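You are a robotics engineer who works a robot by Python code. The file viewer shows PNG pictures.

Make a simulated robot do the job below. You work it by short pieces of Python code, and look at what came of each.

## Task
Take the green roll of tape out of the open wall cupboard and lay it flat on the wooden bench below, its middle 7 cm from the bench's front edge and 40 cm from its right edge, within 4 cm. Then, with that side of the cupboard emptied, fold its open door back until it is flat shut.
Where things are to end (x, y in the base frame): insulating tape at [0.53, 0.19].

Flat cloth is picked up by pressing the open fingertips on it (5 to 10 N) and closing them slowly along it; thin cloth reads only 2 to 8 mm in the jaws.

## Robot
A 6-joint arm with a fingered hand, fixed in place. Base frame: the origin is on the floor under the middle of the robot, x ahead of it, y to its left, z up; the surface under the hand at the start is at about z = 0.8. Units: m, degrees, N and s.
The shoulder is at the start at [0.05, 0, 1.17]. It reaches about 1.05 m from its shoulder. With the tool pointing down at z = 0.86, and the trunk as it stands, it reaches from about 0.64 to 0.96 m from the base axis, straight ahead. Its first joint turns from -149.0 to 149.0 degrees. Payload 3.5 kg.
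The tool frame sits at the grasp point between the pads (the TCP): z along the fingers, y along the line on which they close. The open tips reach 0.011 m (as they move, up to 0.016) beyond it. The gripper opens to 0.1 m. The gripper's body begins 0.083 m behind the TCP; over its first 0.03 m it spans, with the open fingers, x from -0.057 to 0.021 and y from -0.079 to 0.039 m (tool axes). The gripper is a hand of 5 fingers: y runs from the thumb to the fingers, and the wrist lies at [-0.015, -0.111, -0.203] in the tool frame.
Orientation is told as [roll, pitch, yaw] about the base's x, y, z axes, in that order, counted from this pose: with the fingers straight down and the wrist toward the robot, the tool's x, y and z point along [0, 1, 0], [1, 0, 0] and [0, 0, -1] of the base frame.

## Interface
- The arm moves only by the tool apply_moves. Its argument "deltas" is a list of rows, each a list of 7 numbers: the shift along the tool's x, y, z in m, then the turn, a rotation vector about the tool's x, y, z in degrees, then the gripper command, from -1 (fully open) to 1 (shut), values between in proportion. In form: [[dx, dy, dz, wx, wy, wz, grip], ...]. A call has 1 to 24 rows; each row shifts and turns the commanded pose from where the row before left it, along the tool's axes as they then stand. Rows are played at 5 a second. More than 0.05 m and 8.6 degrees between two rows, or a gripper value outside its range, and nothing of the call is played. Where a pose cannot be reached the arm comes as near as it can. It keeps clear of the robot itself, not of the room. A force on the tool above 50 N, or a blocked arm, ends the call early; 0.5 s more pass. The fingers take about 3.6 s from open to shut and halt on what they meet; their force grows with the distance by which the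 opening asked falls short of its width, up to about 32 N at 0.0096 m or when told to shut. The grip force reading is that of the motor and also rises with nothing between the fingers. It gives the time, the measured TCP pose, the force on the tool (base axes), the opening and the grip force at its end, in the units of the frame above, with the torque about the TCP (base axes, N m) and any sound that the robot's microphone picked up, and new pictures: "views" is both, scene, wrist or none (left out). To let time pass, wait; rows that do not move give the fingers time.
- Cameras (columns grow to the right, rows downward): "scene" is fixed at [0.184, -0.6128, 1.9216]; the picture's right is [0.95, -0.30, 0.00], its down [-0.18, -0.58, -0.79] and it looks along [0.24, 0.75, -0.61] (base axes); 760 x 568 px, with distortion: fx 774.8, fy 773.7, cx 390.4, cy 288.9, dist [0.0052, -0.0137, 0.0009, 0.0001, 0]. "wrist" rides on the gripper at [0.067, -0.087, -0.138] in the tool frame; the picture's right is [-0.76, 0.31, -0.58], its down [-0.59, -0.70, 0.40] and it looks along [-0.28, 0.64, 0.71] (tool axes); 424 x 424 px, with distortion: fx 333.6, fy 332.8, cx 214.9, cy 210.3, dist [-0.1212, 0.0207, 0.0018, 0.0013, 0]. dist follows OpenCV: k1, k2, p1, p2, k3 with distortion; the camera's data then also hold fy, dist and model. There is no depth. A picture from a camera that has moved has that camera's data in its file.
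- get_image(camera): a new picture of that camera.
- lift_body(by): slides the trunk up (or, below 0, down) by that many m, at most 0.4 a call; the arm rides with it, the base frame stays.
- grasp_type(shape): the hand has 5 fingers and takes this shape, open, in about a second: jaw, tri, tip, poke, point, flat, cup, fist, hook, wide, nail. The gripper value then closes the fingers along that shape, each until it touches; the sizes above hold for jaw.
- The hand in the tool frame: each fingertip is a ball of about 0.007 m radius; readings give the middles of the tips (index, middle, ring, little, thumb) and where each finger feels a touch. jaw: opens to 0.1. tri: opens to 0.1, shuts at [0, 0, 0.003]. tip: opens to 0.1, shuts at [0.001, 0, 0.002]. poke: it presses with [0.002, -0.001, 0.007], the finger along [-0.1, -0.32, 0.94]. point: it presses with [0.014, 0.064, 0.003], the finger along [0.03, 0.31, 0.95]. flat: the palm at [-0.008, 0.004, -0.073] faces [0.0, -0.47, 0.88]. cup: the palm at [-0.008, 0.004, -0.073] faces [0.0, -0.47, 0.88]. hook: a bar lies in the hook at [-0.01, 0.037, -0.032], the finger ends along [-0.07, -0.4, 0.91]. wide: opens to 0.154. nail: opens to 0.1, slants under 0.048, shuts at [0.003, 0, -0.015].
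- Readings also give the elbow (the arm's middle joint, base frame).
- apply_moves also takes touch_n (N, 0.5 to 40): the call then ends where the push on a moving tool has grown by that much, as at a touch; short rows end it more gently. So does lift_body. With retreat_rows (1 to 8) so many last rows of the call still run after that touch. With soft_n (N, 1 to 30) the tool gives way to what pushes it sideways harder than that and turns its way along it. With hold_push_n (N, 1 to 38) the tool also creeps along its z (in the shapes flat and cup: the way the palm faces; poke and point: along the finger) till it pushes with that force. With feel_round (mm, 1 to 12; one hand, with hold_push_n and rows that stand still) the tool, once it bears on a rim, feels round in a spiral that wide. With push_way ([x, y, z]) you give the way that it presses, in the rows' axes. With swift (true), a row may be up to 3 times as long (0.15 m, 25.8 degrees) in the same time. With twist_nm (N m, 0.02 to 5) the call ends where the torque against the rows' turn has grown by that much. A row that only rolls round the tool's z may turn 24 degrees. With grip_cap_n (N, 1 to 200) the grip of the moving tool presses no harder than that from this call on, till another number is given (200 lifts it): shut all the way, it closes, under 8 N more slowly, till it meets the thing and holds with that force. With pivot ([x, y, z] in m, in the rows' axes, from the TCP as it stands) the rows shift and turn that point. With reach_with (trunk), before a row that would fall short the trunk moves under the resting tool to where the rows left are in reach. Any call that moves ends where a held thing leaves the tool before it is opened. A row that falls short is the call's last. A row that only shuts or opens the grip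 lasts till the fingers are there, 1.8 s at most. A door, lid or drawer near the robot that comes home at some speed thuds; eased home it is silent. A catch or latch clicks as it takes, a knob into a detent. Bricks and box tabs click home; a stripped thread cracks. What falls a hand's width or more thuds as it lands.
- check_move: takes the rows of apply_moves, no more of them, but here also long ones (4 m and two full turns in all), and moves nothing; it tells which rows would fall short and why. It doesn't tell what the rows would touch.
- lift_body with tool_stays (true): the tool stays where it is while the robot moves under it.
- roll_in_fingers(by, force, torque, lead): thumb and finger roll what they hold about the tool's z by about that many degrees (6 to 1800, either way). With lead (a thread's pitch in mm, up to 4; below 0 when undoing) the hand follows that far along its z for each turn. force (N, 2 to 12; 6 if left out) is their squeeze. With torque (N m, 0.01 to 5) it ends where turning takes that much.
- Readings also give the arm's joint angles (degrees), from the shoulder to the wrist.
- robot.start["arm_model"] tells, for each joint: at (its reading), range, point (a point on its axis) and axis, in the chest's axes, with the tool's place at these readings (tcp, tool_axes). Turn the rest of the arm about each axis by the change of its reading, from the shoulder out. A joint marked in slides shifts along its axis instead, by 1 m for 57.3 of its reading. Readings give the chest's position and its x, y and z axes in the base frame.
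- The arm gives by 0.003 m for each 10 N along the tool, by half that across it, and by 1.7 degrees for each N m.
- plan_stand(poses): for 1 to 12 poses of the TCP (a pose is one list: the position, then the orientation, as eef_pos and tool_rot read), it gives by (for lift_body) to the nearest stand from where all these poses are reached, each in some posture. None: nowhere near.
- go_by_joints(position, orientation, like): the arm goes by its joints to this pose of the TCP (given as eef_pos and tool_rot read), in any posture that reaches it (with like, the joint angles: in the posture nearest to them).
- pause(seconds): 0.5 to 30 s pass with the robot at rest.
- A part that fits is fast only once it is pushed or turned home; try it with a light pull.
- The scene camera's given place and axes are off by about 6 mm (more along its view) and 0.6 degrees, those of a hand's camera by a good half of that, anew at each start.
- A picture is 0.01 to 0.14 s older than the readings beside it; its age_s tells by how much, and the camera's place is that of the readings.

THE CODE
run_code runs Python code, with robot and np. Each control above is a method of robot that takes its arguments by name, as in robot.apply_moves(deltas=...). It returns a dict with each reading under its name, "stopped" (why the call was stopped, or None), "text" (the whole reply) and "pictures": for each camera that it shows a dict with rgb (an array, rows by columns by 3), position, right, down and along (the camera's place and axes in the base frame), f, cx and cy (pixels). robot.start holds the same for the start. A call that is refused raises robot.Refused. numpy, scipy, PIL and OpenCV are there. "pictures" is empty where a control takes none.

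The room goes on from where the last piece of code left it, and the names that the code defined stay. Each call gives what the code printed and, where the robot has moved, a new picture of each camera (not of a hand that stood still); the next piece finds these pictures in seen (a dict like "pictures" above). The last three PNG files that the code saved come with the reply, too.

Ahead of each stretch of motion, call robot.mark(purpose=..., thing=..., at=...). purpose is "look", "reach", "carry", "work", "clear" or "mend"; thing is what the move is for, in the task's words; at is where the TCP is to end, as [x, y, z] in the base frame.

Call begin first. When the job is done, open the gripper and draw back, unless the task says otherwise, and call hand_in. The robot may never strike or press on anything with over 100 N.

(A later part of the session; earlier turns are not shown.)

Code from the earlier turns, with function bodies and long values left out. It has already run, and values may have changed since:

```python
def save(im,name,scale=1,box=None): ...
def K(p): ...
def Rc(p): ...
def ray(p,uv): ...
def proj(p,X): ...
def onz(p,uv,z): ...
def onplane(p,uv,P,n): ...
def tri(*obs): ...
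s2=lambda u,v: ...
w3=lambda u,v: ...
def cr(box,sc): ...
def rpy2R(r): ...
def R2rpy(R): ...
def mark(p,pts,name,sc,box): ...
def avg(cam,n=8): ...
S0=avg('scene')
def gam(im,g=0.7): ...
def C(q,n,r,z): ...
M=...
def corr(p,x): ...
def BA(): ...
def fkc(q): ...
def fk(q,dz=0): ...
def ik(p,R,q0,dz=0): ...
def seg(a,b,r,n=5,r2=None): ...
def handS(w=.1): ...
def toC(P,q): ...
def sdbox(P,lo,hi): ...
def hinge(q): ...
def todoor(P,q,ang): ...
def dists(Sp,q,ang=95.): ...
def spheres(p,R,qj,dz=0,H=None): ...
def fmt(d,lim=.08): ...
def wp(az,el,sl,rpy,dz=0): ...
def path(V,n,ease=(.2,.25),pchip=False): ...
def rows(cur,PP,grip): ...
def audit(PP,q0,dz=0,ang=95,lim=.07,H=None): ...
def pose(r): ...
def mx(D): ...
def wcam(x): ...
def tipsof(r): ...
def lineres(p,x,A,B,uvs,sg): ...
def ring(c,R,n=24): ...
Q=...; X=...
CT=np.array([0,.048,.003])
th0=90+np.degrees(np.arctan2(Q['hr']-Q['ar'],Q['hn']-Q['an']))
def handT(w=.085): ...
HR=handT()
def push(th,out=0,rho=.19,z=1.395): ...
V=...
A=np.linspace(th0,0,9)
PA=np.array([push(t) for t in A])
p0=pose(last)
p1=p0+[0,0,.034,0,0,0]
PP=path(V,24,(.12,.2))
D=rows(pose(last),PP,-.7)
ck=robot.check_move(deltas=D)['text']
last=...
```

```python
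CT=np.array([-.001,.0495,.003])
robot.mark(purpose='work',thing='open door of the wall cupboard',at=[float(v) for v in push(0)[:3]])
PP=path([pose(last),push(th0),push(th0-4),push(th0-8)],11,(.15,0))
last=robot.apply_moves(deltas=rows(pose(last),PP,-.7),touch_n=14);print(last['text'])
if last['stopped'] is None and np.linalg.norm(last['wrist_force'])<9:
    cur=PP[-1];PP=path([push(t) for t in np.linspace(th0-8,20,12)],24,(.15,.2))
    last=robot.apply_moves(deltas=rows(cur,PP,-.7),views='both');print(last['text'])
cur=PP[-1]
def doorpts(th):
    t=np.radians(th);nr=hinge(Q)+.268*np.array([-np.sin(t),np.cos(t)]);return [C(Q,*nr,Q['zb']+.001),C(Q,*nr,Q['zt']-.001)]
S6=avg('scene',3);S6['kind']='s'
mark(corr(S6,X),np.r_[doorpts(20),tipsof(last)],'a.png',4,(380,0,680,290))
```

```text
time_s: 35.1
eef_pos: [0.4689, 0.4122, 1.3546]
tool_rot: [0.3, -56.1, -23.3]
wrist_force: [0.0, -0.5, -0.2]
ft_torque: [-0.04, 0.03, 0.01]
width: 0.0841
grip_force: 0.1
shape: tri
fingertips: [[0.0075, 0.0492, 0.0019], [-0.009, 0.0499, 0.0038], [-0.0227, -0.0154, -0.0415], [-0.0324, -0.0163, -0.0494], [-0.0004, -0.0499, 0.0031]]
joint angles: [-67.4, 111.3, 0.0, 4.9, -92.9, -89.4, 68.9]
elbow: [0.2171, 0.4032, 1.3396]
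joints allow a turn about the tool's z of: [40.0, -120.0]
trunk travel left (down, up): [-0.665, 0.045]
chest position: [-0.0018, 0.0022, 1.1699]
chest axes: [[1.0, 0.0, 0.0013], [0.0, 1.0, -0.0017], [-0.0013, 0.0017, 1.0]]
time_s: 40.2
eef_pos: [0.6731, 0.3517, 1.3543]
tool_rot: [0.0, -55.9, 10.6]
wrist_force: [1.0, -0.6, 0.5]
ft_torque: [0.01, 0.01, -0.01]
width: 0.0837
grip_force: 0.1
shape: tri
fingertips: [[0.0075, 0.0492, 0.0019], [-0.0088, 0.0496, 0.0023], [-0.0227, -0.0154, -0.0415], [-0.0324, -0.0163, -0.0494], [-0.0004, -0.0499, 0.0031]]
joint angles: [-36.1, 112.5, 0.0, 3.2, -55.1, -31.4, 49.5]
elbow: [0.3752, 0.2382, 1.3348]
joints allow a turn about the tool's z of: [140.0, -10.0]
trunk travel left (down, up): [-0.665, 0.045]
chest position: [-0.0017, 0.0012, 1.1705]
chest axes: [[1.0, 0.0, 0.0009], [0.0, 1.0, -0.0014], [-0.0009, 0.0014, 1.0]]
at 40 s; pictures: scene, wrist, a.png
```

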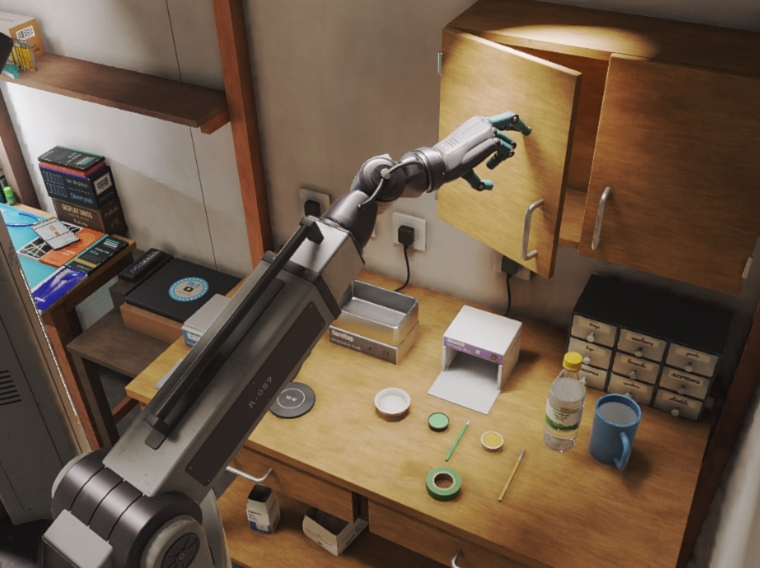

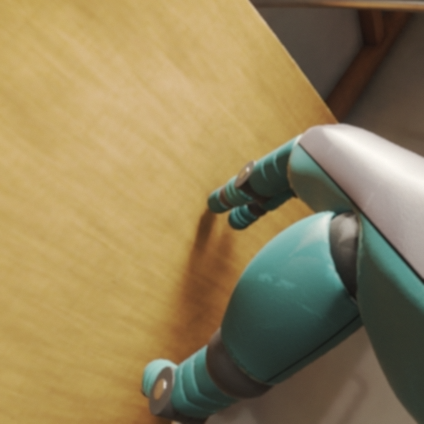

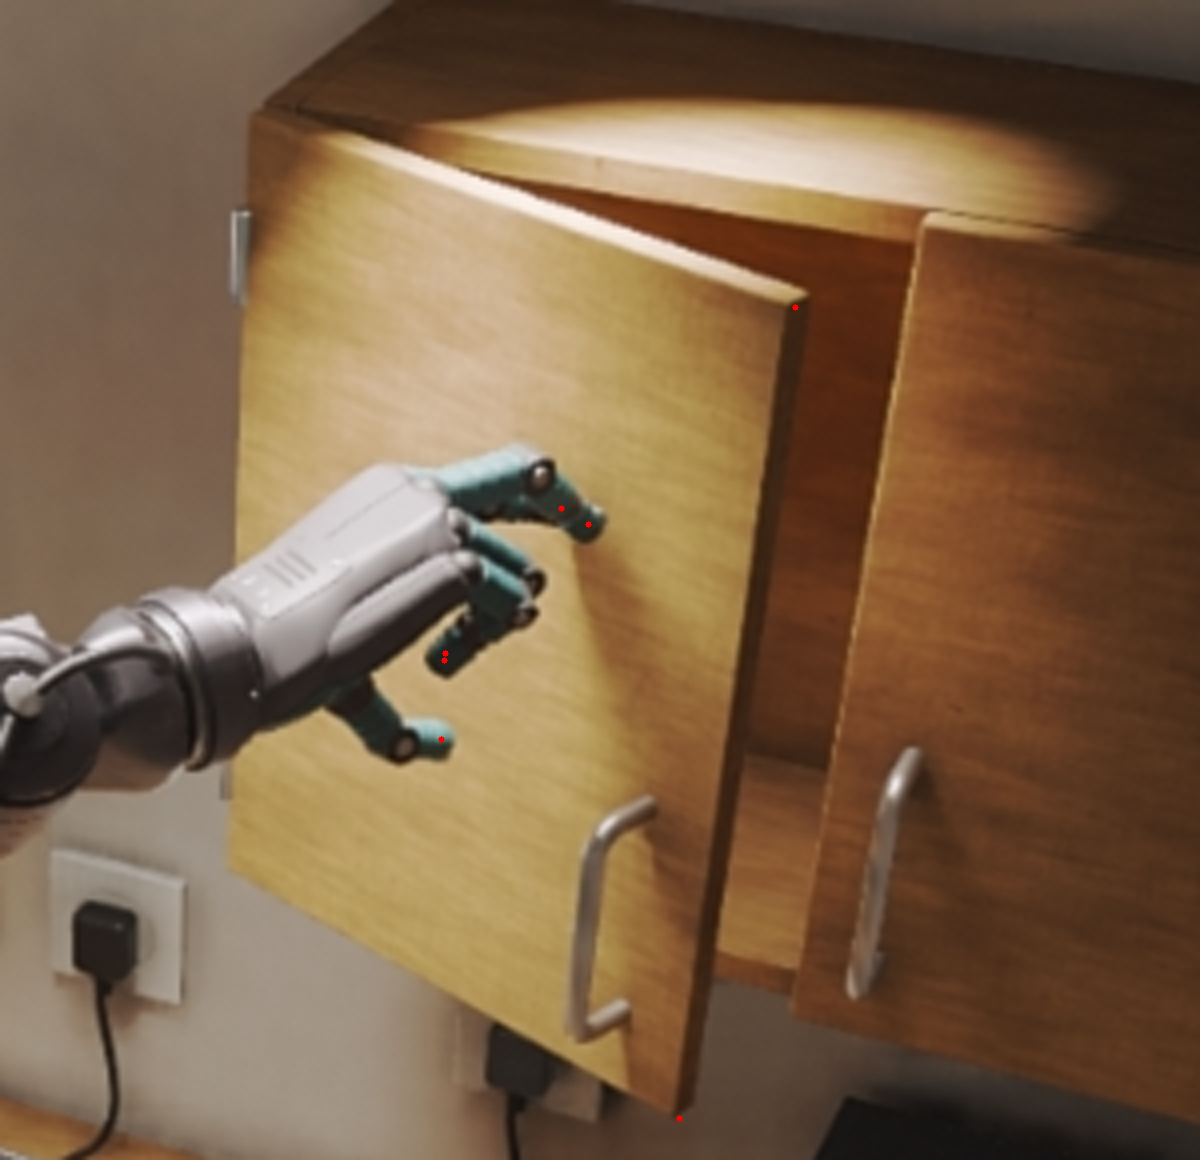

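```python
A=20-np.cumsum([1.0]+[1.45]*10+[1.2,.9,.7,.6]+[.45]*9)
PP=np.array([push(t) if t>=0 else push(0,np.radians(t)*.19) for t in A]);print(A[-1])
last=robot.apply_moves(deltas=rows(cur,PP,-.7),touch_n=5,views='both');print(last['text'])
print(todoor(toC(tipsof(last),Q),Q,0))
S7=avg('scene',4);S7['kind']='s'
mark(corr(S7,X),np.r_[doorpts(0),tipsof(last)],'a.png',4,(420,0,760,300))
```

```text
-2.9499999999999886
time_s: 45.2
eef_pos: [0.7326, 0.3786, 1.3537]
tool_rot: [0.0, -56.2, 23.5]
wrist_force: [-1.3, -2.2, -0.1]
ft_torque: [0.14, -0.08, -0.04]
width: 0.0836
grip_force: 0.1
shape: tri
fingertips: [[0.0092, 0.0478, 0.0018], [-0.0088, 0.0496, 0.0023], [-0.0227, -0.0154, -0.0415], [-0.0324, -0.0163, -0.0494], [-0.0004, -0.0499, 0.0031]]
touch: [[0.0129, 0.0548, 0.0079], -, -, -, -]
joint angles: [-29.7, 110.4, 0.0, 6.1, -20.0, -18.3, 18.8]
elbow: [0.4469, 0.2261, 1.3382]
joints allow a turn about the tool's z of: [0.0, 0.0]
trunk travel left (down, up): [-0.665, 0.045]
chest position: [-0.0018, 0.0008, 1.1705]
chest axes: [[1.0, 0.0, 0.001], [0.0, 1.0, -0.001], [-0.001, 0.001, 1.0]]
stopped in row 22: the force on the tool changed by as much as was asked; the commanded pose now lies on the row's line, as far along as the tool got
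[[0.1817 0.0073 1.3924]
 [0.199  0.0125 1.3936]
 [0.1857 0.0852 1.364 ]
 [0.1922 0.0953 1.3676]
 [0.1714 0.0605 1.3105]]
at 45 s; pictures: scene, wrist, a.png
```

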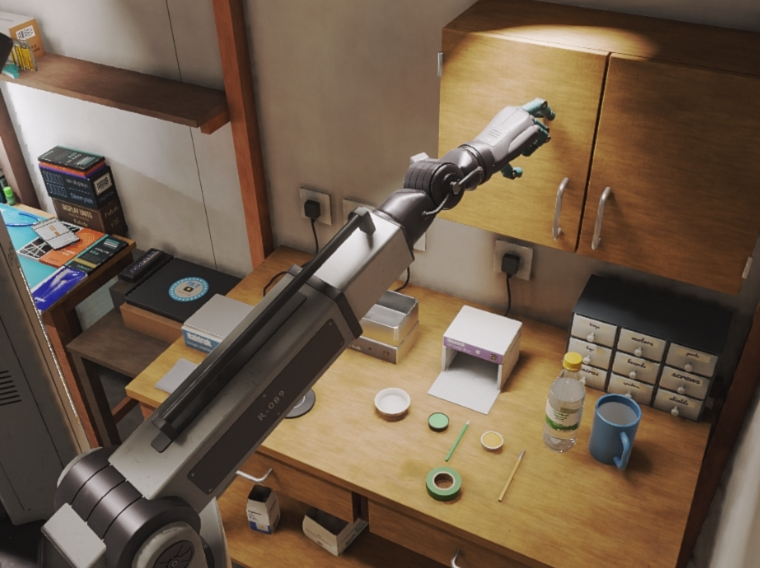

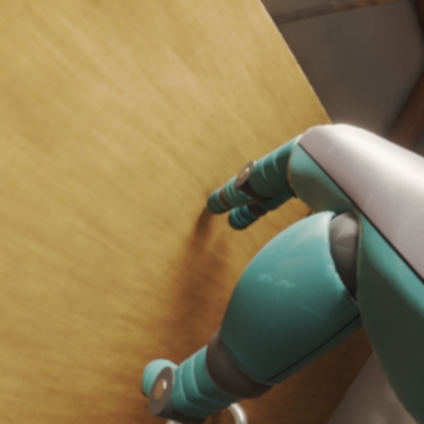

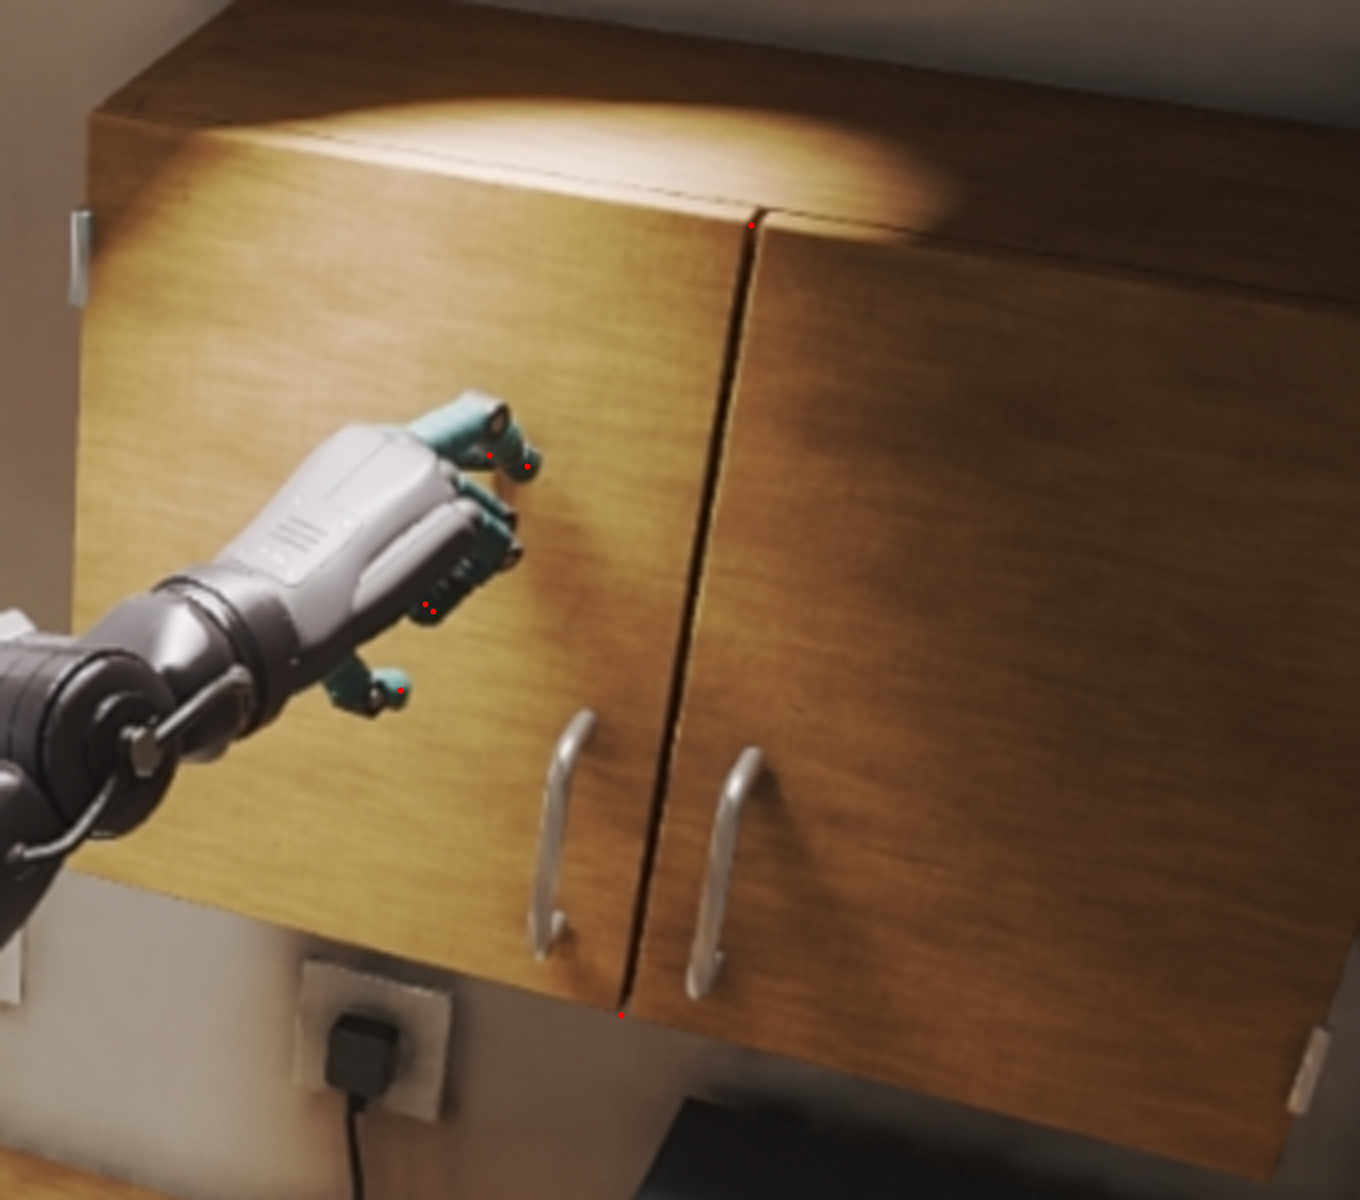

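```python
p0=pose(last);pe=wp(27.5,27,.9,[0,-42,23.5])
PP=path([p0,pe],10,(.35,.35));audit(PP,last['joint angles'],ang=0,H=HR,lim=.15)
D=rows(p0,PP,np.r_[-.7,-.7,np.linspace(-.75,-1,5),-1,-1,-1]);ck=robot.check_move(deltas=D)['text'];print(ck)
if ck.startswith('every'):
    robot.mark(purpose='clear',thing='door of the wall cupboard',at=[float(v) for v in pe[:3]])
    last=robot.apply_moves(deltas=D,views='both');print(last['text'])
    S8=avg('scene',6);S8['kind']='s'
    save(S8['rgb'],'a.png',4,(420,0,760,300))
    df=np.abs(S8['rgb'].astype(int)-S0['rgb']).clip(0,85).astype(np.uint8)*3
    save(df,'b.png',1.5)
    t=onz(corr(S8,X),s2(887,962),.819);c_=toC(t,Q)[0];print('tape',t,'from front',c_[0]-.4366,'from right',.639-c_[1])
```

```text
[0.73  0.376 1.353] [  0. -56.  24.] [-29.7 110.6   5.9 -19.5 -18.8  18.2] {'top': 0.079, 'Rdoor': 0.065, 'Rhandle': 0.12, 'Ldoor': 0.005, 'Lhandle': 0.06} {}
[0.723 0.371 1.35 ] [  0. -55.  24.] [-29.5 111.    5.5 -17.8 -20.2  16.6] {'top': 0.086, 'Rdoor': 0.068, 'Rhandle': 0.121, 'Ldoor': 0.013, 'Lhandle': 0.065} {}
[0.712 0.363 1.346] [  0. -53.  24.] [-29.3 111.7   4.8 -15.6 -22.3  14.4] {'top': 0.097, 'Rdoor': 0.074, 'Rhandle': 0.123, 'Ldoor': 0.025, 'Lhandle': 0.073} {}
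[0.698 0.352 1.341] [  0. -51.  24.] [-29.  112.6   4.1 -13.2 -25.1  12.2] {'top': 0.111, 'Rdoor': 0.083, 'Rhandle': 0.123, 'Ldoor': 0.041, 'Lhandle': 0.086} {}
[0.685 0.342 1.336] [  0. -49.  24.] [-28.7 113.5   3.3 -11.3 -27.9  10.4] {'top': 0.126, 'Rdoor': 0.094, 'Rhandle': 0.123, 'Ldoor': 0.057, 'Lhandle': 0.085} {}
[0.671 0.332 1.331] [  0. -47.  24.] [-28.4 114.5   2.6  -9.6 -30.8   8.8] {'top': 0.141, 'Rdoor': 0.106, 'Rhandle': 0.124, 'Ldoor': 0.072, 'Lhandle': 0.086} {}
[0.657 0.321 1.326] [  0. -45.  24.] [-28.1 115.4   1.9  -8.2 -33.7   7.5] {'Rdoor': 0.119, 'Rhandle': 0.128, 'Ldoor': 0.088, 'Lhandle': 0.091} {}
[0.647 0.313 1.322] [  0. -43.  24.] [-27.8 116.2   1.4  -7.2 -36.    6.5] {'Rdoor': 0.13, 'Rhandle': 0.133, 'Ldoor': 0.101, 'Lhandle': 0.096} {}
[0.64  0.308 1.32 ] [  0. -42.  24.] [-27.6 116.7   1.   -6.6 -37.5   6. ] {'Rdoor': 0.137, 'Rhandle': 0.136, 'Ldoor': 0.109, 'Lhandle': 0.101} {}
[0.637 0.305 1.319] [  0. -42.  24.] [-27.5 117.    0.9  -6.3 -38.2   5.8] {'Rdoor': 0.14, 'Rhandle': 0.138, 'Ldoor': 0.112, 'Lhandle': 0.103} {}
every row is in reach
fingertips at the last pose, as now bent (base frame): [[0.667, 0.329, 1.349], [0.676, 0.313, 1.35], [0.61, 0.269, 1.338], [0.609, 0.258, 1.344], [0.604, 0.292, 1.283]]
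time_s: 47.6
eef_pos: [0.6369, 0.306, 1.319]
tool_rot: [0.3, -42.0, 23.8]
wrist_force: [-0.3, 0.3, 0.4]
ft_torque: [0.02, 0.03, 0.0]
width: 0.1
grip_force: 0.1
shape: tri
fingertips: [[0.0091, 0.0552, -0.0002], [-0.0087, 0.0568, 0.0041], [-0.0227, -0.0154, -0.0415], [-0.0324, -0.0163, -0.0494], [0.0003, -0.0582, 0.0033]]
joint angles: [-27.0, 116.9, 0.0, 1.0, -4.7, -38.0, 4.6]
elbow: [0.3672, 0.1613, 1.3507]
joints allow a turn about the tool's z of: [160.0, -170.0]
trunk travel left (down, up): [-0.665, 0.045]
chest position: [-0.0018, 0.001, 1.1705]
chest axes: [[1.0, 0.0, 0.0009], [0.0, 1.0, -0.0012], [-0.0009, 0.0012, 1.0]]
tape [0.5242 0.1867 0.819 ] from front 0.067270516635347 from right 0.4028580671440004
at 48 s; pictures: scene, wrist, a.png, b.png
```

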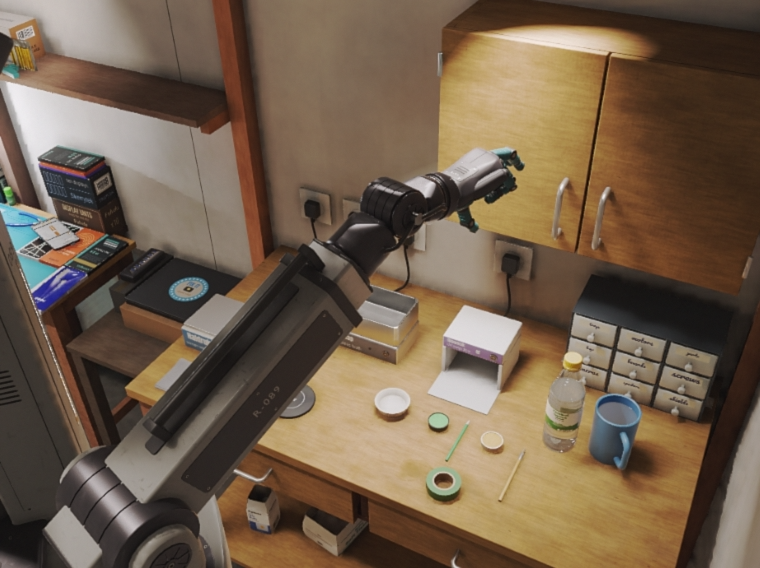

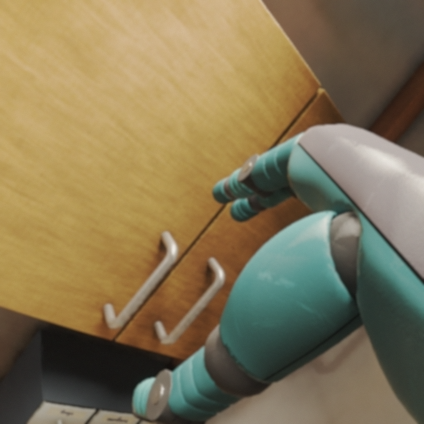

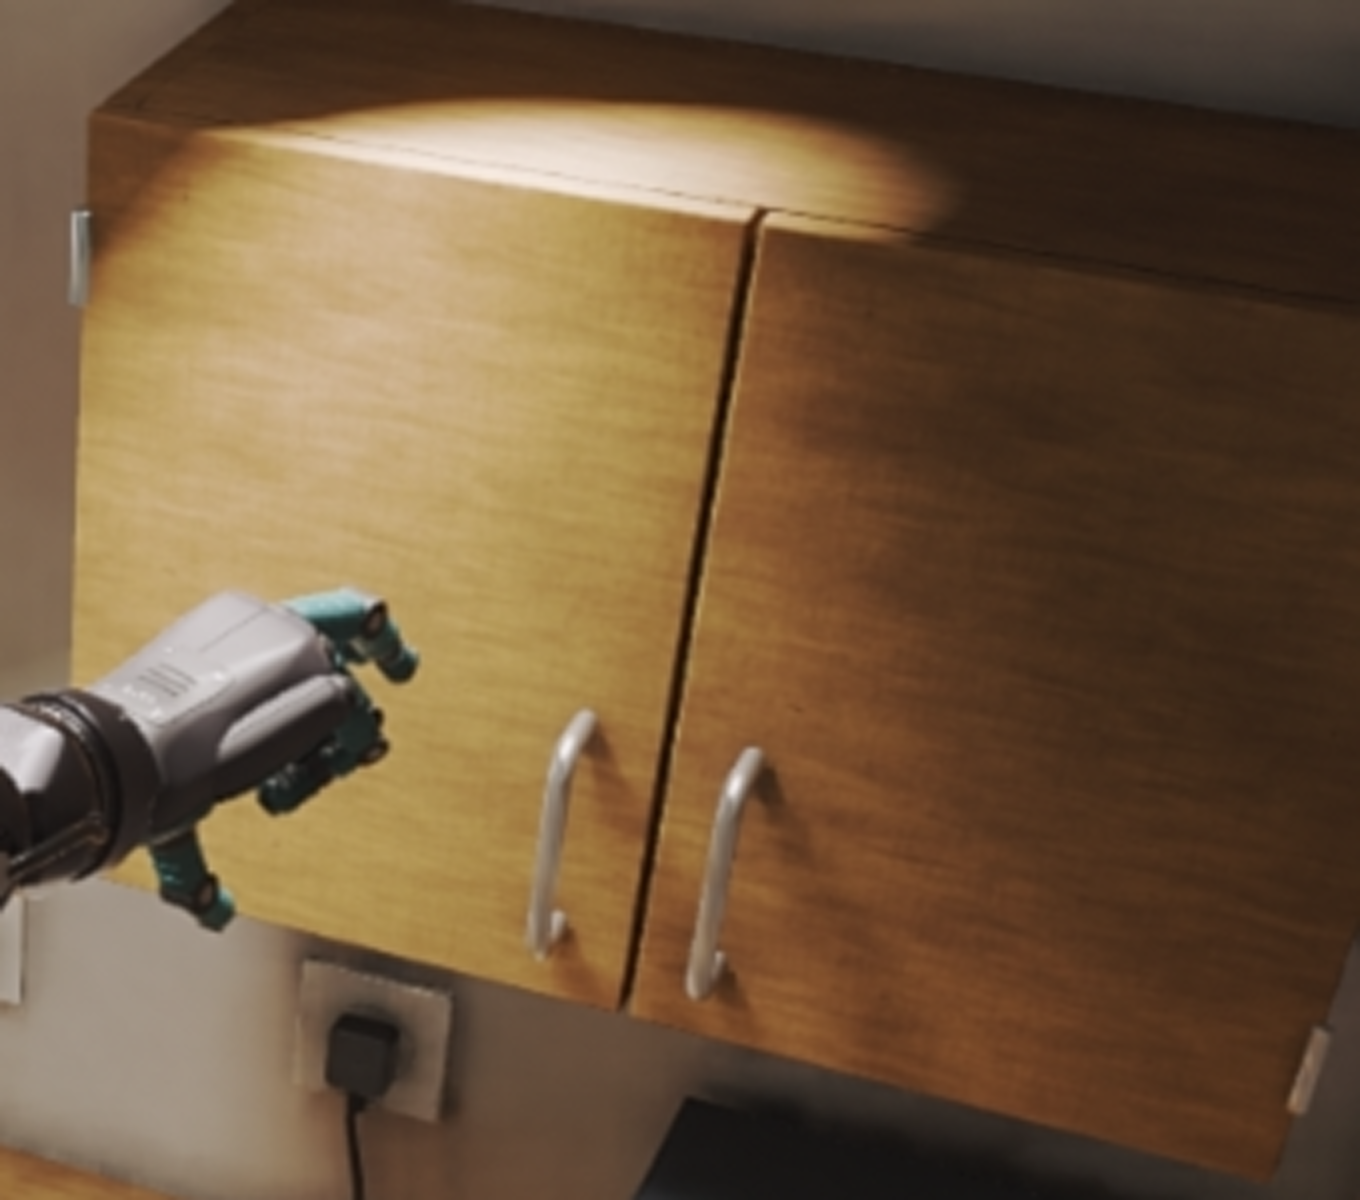

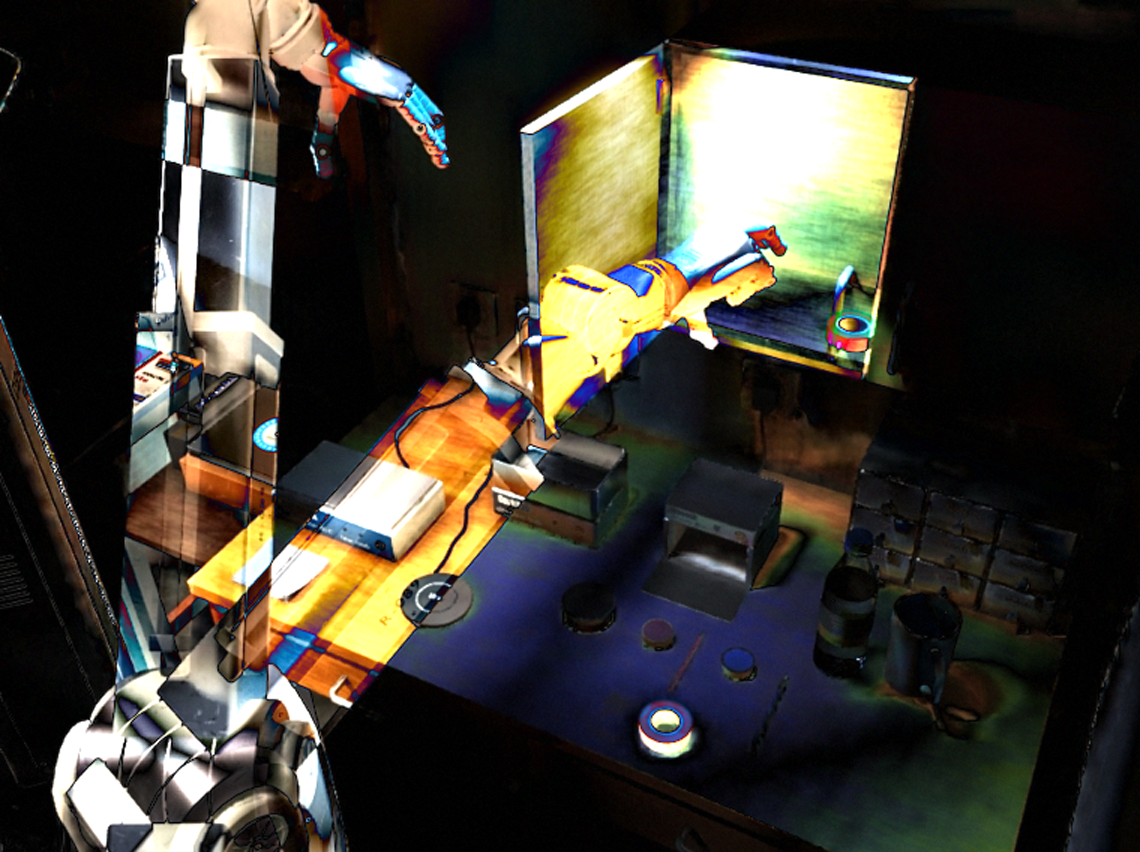

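Request:
hand_in()

```text
Handed in.
```

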